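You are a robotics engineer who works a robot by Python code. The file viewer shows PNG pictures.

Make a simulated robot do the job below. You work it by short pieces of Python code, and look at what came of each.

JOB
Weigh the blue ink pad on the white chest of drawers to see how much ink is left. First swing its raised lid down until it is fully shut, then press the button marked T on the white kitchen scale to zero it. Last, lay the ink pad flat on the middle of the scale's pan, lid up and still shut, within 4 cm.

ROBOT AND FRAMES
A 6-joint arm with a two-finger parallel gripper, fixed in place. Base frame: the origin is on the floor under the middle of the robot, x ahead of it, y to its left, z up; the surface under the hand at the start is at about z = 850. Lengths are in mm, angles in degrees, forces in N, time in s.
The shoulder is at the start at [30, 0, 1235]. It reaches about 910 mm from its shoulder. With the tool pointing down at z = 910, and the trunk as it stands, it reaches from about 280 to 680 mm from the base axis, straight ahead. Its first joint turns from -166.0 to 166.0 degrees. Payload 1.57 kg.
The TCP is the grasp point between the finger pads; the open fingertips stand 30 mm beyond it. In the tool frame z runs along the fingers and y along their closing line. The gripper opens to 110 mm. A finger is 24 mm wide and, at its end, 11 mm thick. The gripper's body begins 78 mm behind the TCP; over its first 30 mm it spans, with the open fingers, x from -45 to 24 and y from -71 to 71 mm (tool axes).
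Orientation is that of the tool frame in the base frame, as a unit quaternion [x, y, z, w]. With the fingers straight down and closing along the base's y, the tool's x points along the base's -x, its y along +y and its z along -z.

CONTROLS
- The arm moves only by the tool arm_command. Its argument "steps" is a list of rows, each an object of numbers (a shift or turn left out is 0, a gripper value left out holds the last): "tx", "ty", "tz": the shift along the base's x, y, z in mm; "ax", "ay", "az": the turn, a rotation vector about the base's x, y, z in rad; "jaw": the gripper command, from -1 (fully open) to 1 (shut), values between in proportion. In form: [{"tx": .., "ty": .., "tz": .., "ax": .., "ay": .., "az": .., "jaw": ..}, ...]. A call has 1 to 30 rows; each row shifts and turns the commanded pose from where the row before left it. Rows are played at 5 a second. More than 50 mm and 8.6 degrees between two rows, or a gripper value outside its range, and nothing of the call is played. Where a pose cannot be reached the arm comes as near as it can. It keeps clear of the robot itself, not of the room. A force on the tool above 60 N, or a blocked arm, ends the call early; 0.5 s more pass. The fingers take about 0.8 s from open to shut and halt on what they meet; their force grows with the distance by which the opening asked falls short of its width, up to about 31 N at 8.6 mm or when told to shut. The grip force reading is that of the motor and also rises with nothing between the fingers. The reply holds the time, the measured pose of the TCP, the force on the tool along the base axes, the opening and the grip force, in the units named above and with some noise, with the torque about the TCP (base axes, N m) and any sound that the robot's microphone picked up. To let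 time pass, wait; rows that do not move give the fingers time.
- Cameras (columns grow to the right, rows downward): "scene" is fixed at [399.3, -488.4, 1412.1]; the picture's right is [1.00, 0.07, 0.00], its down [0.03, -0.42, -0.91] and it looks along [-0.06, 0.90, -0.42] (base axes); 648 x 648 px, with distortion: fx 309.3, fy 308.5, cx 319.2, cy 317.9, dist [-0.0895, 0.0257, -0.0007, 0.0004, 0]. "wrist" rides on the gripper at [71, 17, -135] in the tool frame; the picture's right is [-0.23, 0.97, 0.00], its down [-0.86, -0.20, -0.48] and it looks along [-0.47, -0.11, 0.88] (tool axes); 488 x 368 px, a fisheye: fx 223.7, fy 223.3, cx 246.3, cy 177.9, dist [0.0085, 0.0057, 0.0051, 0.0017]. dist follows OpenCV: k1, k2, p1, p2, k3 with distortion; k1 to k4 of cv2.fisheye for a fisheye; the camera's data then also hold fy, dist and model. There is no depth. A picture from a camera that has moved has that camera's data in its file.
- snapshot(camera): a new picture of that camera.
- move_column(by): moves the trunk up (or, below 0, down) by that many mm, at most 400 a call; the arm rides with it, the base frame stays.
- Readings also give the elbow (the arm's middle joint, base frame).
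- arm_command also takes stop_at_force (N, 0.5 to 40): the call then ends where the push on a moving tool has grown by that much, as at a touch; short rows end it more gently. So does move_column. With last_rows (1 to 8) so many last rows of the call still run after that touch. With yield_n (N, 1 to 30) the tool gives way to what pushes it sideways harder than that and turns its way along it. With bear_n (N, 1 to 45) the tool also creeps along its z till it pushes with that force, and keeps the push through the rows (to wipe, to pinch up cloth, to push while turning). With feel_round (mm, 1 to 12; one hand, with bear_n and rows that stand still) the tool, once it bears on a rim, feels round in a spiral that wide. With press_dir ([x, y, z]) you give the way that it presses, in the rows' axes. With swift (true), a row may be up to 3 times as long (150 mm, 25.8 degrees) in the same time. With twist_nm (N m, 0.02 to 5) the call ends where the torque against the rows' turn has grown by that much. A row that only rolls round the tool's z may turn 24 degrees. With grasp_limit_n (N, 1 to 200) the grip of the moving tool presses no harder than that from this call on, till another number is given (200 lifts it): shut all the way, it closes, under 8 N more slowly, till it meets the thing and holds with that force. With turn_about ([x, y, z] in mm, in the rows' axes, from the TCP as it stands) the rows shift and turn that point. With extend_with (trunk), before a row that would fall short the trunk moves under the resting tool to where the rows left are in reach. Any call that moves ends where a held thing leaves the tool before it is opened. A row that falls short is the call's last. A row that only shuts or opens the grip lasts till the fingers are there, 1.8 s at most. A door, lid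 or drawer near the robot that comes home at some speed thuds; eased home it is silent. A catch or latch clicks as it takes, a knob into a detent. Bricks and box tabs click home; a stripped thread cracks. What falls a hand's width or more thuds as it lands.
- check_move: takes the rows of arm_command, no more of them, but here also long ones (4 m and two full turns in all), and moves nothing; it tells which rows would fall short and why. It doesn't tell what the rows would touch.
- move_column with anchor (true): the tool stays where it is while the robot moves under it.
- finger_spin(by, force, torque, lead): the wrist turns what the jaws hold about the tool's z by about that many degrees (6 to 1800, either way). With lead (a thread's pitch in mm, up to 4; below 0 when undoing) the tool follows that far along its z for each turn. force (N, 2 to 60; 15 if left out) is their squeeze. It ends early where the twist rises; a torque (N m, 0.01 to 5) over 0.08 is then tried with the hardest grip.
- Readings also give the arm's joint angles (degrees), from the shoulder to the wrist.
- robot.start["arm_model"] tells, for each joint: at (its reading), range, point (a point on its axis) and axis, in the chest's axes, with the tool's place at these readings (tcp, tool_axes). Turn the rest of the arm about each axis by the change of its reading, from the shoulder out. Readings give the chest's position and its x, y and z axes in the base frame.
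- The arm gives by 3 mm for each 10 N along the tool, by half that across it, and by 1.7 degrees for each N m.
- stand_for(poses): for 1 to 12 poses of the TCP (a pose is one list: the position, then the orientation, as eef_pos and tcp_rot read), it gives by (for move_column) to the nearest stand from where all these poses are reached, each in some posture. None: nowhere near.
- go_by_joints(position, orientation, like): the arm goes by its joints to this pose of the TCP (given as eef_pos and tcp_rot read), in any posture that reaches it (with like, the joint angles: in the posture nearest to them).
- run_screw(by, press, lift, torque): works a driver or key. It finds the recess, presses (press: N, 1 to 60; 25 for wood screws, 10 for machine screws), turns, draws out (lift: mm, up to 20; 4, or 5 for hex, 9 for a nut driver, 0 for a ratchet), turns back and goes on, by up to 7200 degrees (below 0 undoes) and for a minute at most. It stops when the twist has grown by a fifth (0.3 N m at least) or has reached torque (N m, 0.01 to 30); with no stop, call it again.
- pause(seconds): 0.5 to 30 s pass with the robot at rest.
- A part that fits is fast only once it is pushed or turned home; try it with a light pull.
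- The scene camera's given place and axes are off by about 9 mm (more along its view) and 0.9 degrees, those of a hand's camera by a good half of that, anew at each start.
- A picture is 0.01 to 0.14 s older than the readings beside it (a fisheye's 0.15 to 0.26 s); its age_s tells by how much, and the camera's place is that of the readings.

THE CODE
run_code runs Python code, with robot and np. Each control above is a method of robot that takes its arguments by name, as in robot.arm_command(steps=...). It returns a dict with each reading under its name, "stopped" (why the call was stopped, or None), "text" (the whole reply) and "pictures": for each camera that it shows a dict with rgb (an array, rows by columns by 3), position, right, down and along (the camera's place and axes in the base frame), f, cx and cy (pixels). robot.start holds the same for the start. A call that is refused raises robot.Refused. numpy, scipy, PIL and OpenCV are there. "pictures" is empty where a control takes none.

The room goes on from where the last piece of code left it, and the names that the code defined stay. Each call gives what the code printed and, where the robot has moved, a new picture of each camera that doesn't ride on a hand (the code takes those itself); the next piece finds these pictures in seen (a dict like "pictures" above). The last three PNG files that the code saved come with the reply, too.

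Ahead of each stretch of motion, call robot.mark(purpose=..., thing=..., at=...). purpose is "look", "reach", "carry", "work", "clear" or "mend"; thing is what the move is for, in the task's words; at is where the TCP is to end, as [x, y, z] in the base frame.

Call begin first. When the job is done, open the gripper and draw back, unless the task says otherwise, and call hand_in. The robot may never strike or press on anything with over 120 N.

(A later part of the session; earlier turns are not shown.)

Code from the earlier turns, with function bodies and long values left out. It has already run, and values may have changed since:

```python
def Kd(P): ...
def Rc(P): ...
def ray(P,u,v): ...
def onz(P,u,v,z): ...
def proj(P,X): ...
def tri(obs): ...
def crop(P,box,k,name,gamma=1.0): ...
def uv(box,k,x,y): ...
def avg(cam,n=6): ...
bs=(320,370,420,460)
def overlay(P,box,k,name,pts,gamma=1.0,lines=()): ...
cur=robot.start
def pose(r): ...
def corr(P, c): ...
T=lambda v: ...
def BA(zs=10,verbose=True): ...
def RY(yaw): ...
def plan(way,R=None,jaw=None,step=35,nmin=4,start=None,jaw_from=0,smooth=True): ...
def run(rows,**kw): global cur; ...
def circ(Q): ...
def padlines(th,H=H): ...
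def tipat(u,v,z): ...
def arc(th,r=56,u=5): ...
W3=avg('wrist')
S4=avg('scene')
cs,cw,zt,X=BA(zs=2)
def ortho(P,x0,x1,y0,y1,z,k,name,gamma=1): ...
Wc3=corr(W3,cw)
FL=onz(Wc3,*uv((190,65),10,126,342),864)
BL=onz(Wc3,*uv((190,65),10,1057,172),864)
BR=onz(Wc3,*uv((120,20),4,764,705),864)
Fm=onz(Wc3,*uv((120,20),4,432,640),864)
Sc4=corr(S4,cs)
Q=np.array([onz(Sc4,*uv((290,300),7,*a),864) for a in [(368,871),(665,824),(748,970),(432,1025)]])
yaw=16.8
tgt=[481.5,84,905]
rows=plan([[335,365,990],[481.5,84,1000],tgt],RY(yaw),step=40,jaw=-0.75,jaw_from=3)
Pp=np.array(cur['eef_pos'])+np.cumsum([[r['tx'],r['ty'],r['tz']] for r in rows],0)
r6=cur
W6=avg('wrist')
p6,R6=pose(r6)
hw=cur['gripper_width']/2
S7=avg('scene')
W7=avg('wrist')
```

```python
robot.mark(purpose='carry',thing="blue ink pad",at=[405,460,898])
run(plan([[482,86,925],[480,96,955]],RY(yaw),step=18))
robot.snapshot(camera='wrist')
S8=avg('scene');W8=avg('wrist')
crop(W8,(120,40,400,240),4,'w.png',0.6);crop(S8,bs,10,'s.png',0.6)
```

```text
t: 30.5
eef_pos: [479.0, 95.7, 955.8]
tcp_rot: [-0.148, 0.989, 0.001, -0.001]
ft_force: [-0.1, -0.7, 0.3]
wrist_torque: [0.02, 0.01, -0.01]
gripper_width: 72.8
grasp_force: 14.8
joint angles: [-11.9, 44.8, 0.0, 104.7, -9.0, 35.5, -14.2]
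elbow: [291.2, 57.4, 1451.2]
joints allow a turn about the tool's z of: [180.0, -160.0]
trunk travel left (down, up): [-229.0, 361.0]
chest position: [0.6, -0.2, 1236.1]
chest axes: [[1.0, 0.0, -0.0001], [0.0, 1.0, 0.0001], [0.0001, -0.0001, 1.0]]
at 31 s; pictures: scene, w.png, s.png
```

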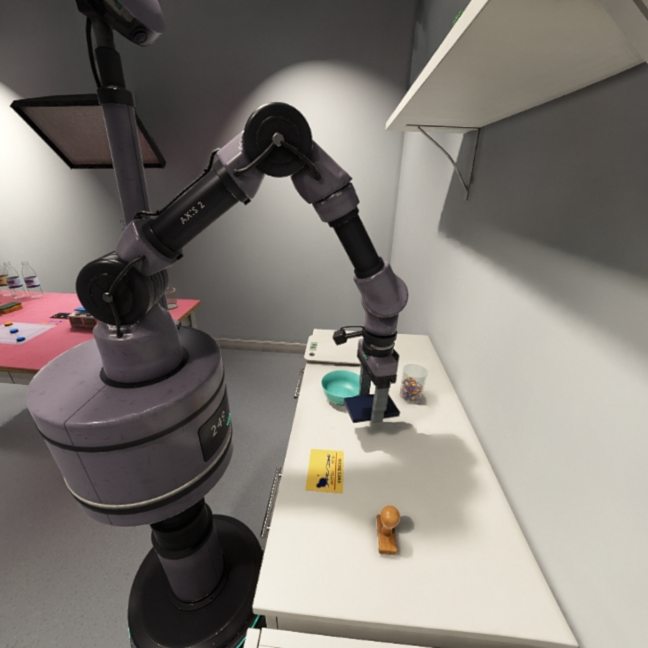

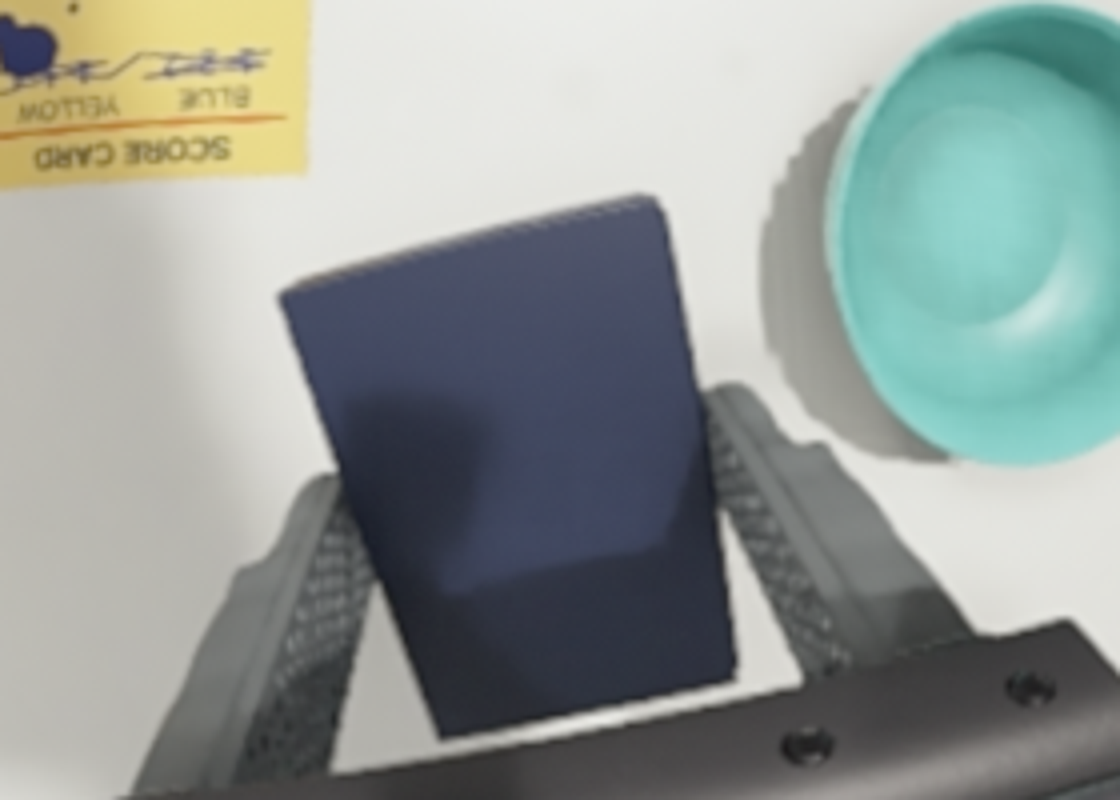

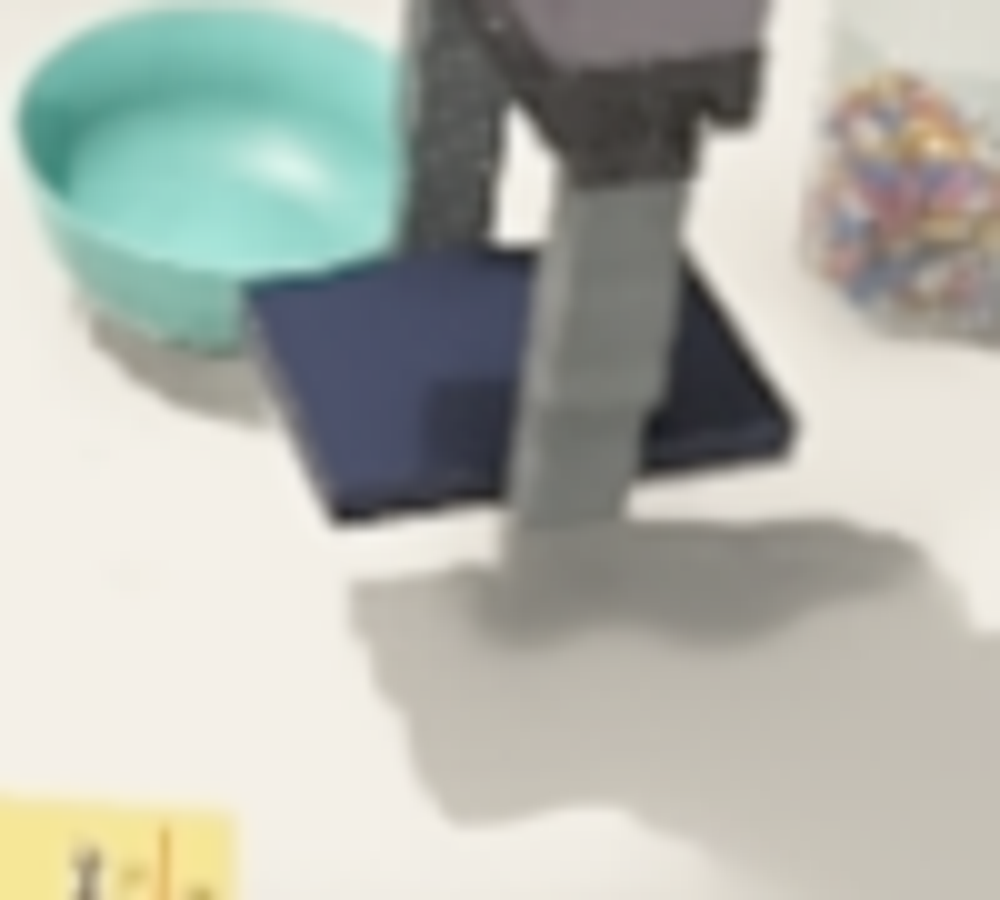

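```python
tgt=[404,460,908]
rows=plan([[470,140,978],[404,460,980],tgt],RY(yaw),step=34)
Pp=np.array(cur['eef_pos'])+np.cumsum([[r['tx'],r['ty'],r['tz']] for r in rows],0)
print(min(p[2]-32 for p in Pp if np.hypot(p[0]-418,p[1]-222)<130), robot.check_move(steps=rows)['text'])
robot.mark(purpose='carry',thing="blue ink pad",at=[404,460,898])
run(rows)
if not cur['stopped']:
    run([dict(tz=-2.)]*2+[dict(tz=-1.2)]*12,stop_at_force=3)
r9=cur
robot.snapshot(camera='wrist')
S9=avg('scene');W9=avg('wrist')
crop(W9,(60,0,460,260),3,'w.png',1.0);crop(S9,(290,300,400,400),9,'s.png',0.8)
```

```text
929.5348026735916 every row is in reach
t: 34.6
eef_pos: [405.3, 461.2, 909.6]
tcp_rot: [-0.147, 0.989, -0.001, 0.0]
ft_force: [-0.2, -0.1, -1.9]
wrist_torque: [0.01, -0.02, 0.01]
gripper_width: 72.8
grasp_force: 14.6
joint angles: [-50.9, 67.6, 0.0, 63.5, -15.4, 57.2, 18.9]
elbow: [238.8, 255.8, 1333.7]
joints allow a turn about the tool's z of: [150.0, -190.0]
trunk travel left (down, up): [-229.0, 361.0]
chest position: [0.5, 0.0, 1236.1]
chest axes: [[1.0, 0.0, 0.0], [0.0, 1.0, -0.0001], [0.0, 0.0001, 1.0]]
t: 36.6
eef_pos: [405.6, 459.3, 900.8]
tcp_rot: [-0.147, 0.989, -0.001, 0.0]
ft_force: [-0.2, -0.4, 0.9]
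wrist_torque: [0.03, -0.04, 0.0]
gripper_width: 72.8
grasp_force: 14.5
joint angles: [-50.9, 68.4, 0.0, 63.2, -15.2, 56.5, 19.1]
elbow: [242.0, 257.8, 1328.5]
joints allow a turn about the tool's z of: [150.0, -190.0]
trunk travel left (down, up): [-229.0, 361.0]
chest position: [0.5, -0.1, 1236.1]
chest axes: [[1.0, 0.0, 0.0], [0.0, 1.0, 0.0], [0.0, 0.0, 1.0]]
stopped in row 7: the force on the tool changed by as much as was asked; the commanded pose now lies on the row's line, as far along as the tool got
at 37 s; pictures: scene, w.png, s.png
```

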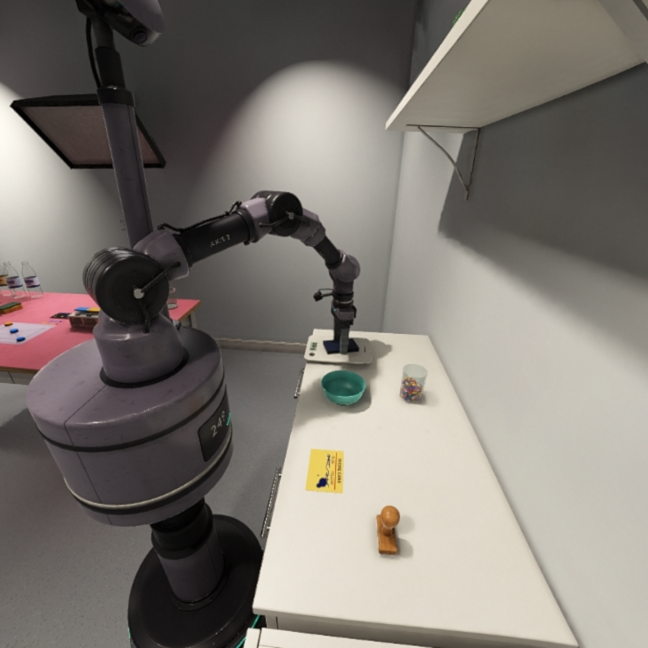

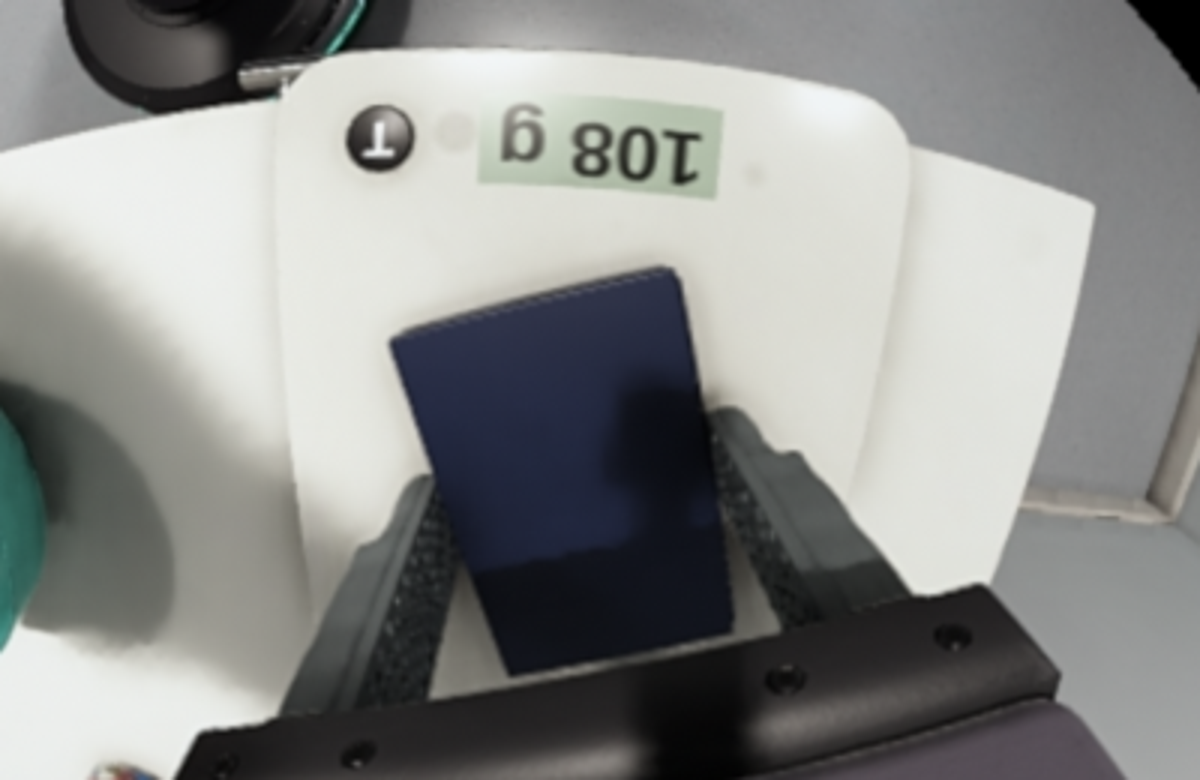

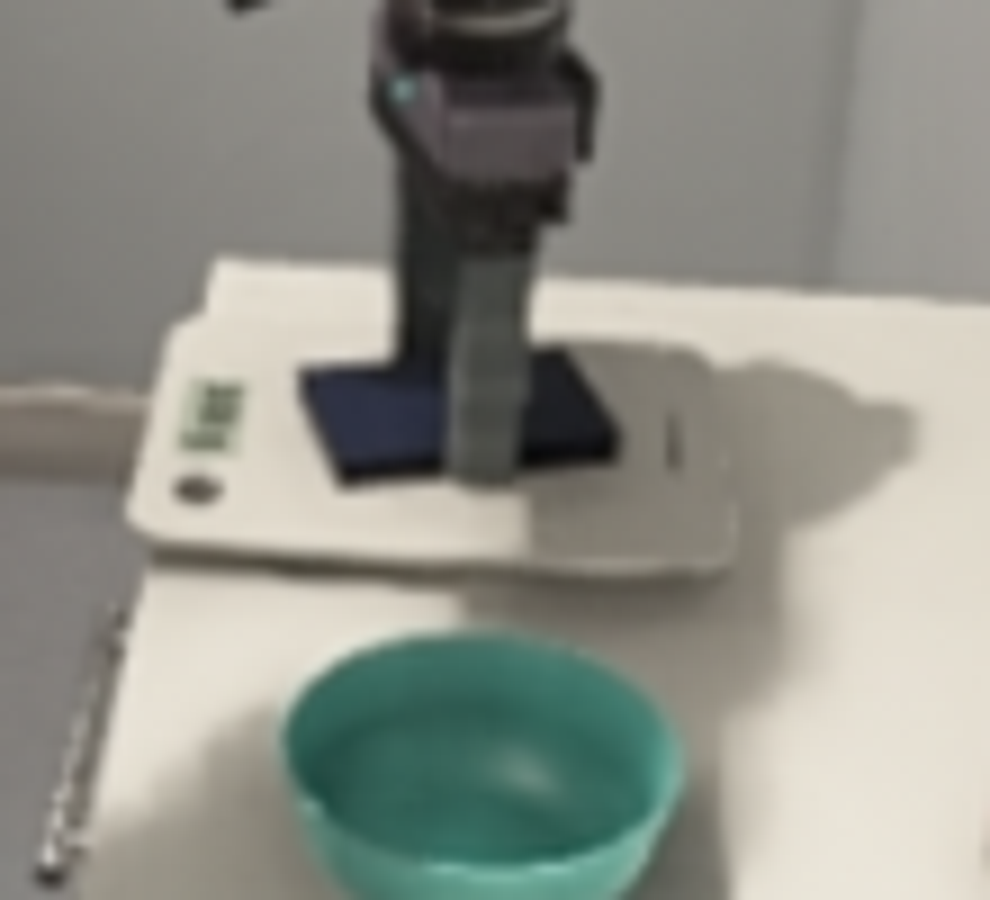

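```python
tgt=[398,440,1020]
robot.mark(purpose='clear',thing="blue ink pad",at=tgt)
run([dict(jaw=-1.)]+plan([[405,459,960],tgt],RY(yaw),step=25,jaw=-1))
r10=cur
robot.pause(seconds=1.0)
S10=avg('scene');W10=avg('wrist')
crop(W10,(60,0,460,260),3,'w.png',1.0);crop(S10,(290,300,400,400),9,'s.png',0.8)
ortho(corr(W10,cw),270,530,340,560,875,4,'o4.png',1.3)
```

```text
t: 39.3
eef_pos: [397.0, 440.5, 1021.5]
tcp_rot: [-0.147, 0.989, -0.001, 0.001]
ft_force: [-0.6, 0.4, 0.0]
wrist_torque: [-0.03, 0.0, 0.0]
gripper_width: 109.9
grasp_force: 0.1
joint angles: [-50.3, 52.1, 0.0, 73.2, -17.5, 64.0, 16.1]
elbow: [216.1, 226.3, 1414.7]
joints allow a turn about the tool's z of: [150.0, -190.0]
trunk travel left (down, up): [-229.0, 361.0]
chest position: [0.4, -0.2, 1236.1]
chest axes: [[1.0, 0.0, 0.0001], [0.0, 1.0, 0.0001], [-0.0001, -0.0001, 1.0]]
at 40 s; pictures: scene, w.png, s.png, o4.png
```

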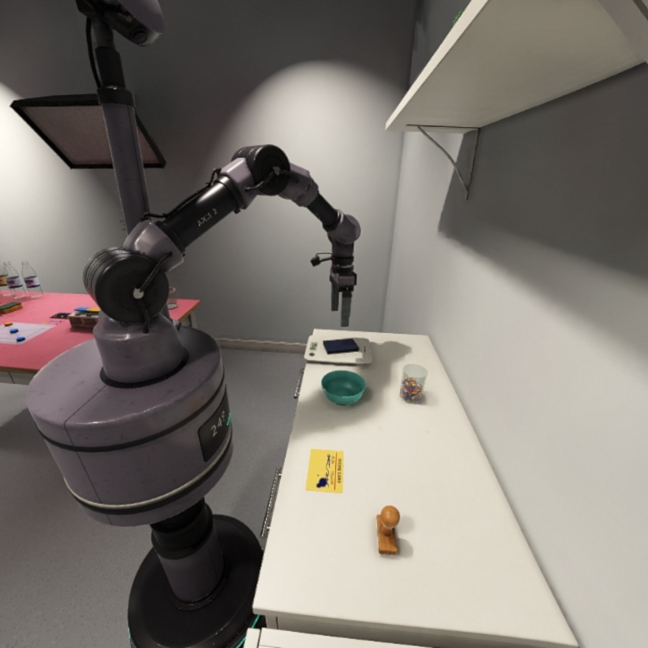

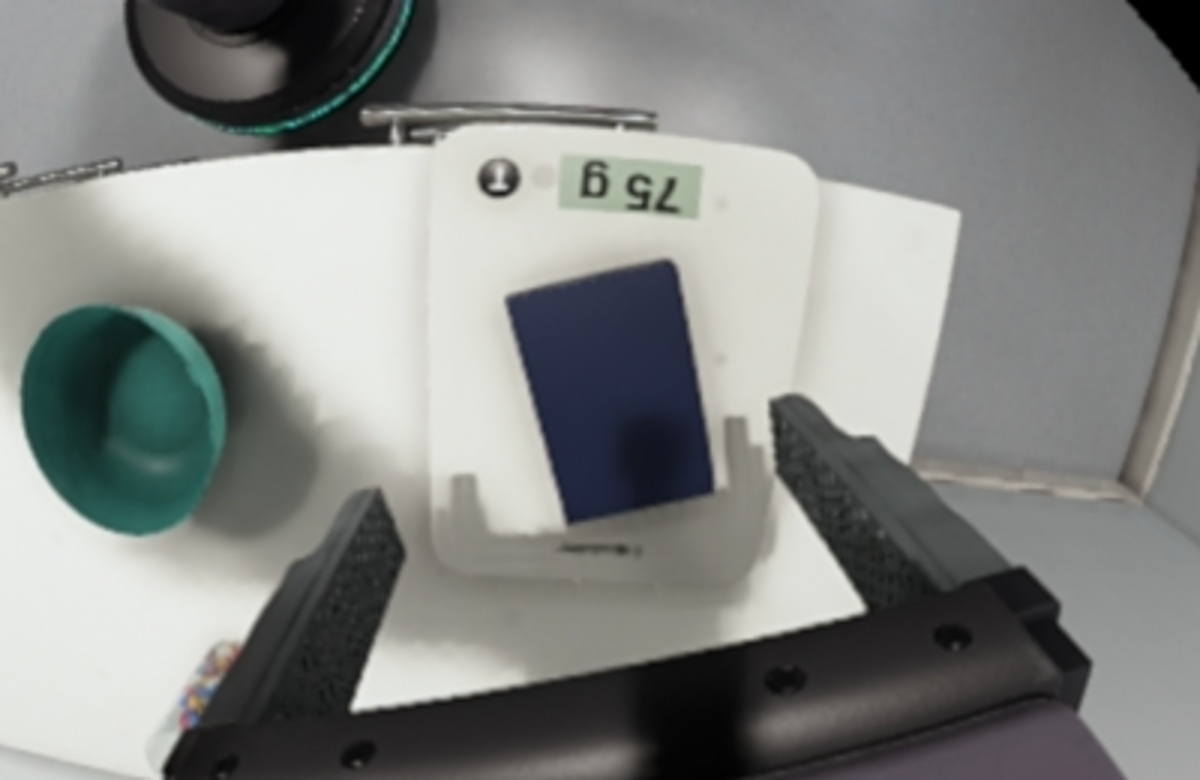

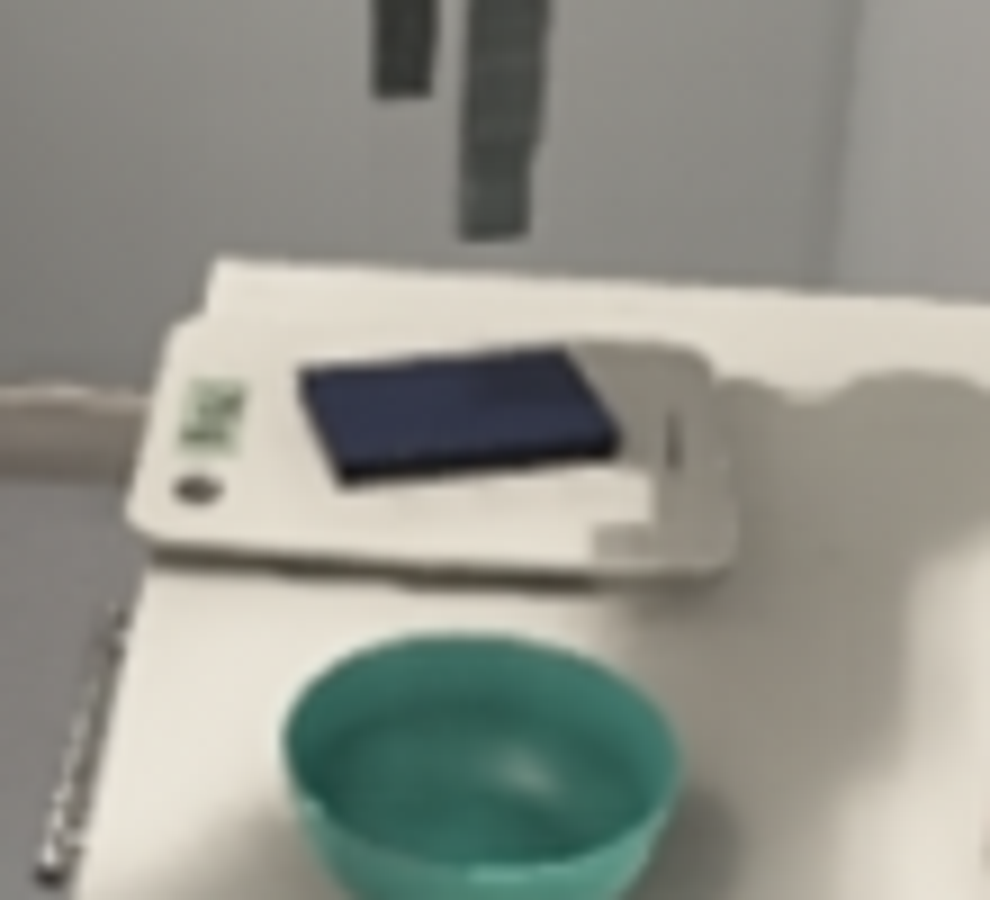

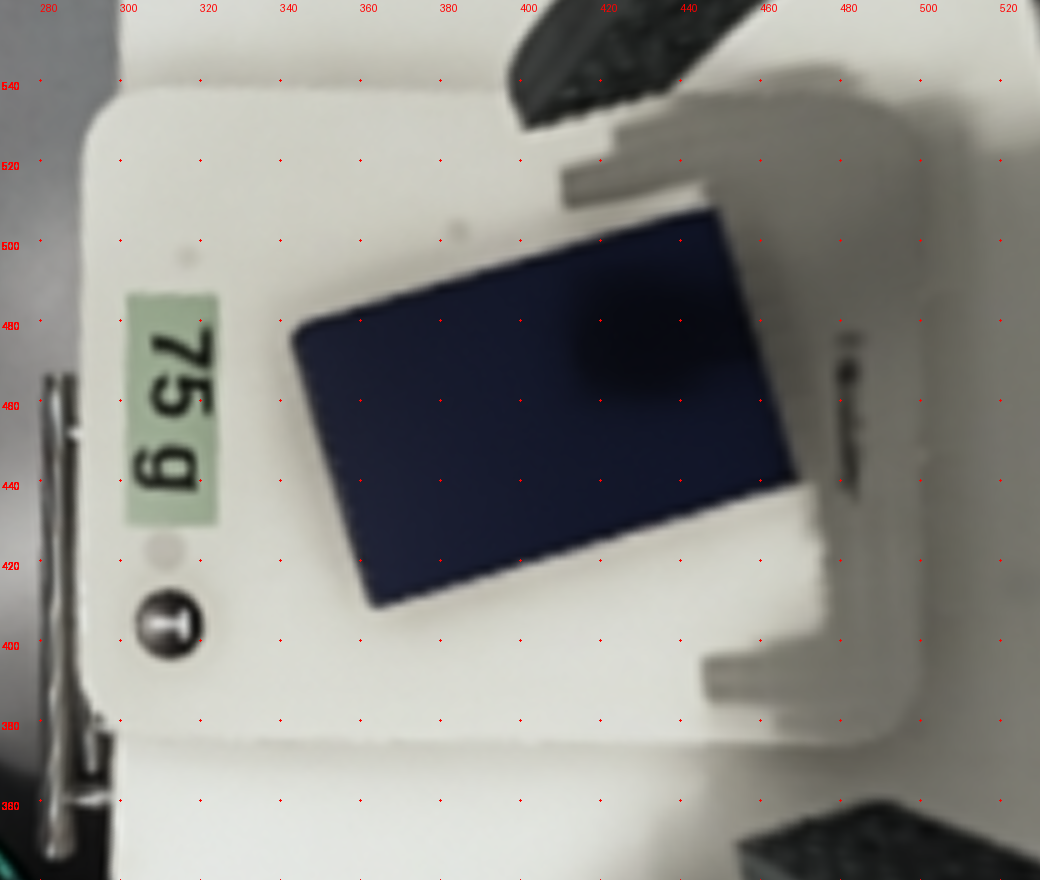

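Request:
hand_in()

```text
Handed in.
```

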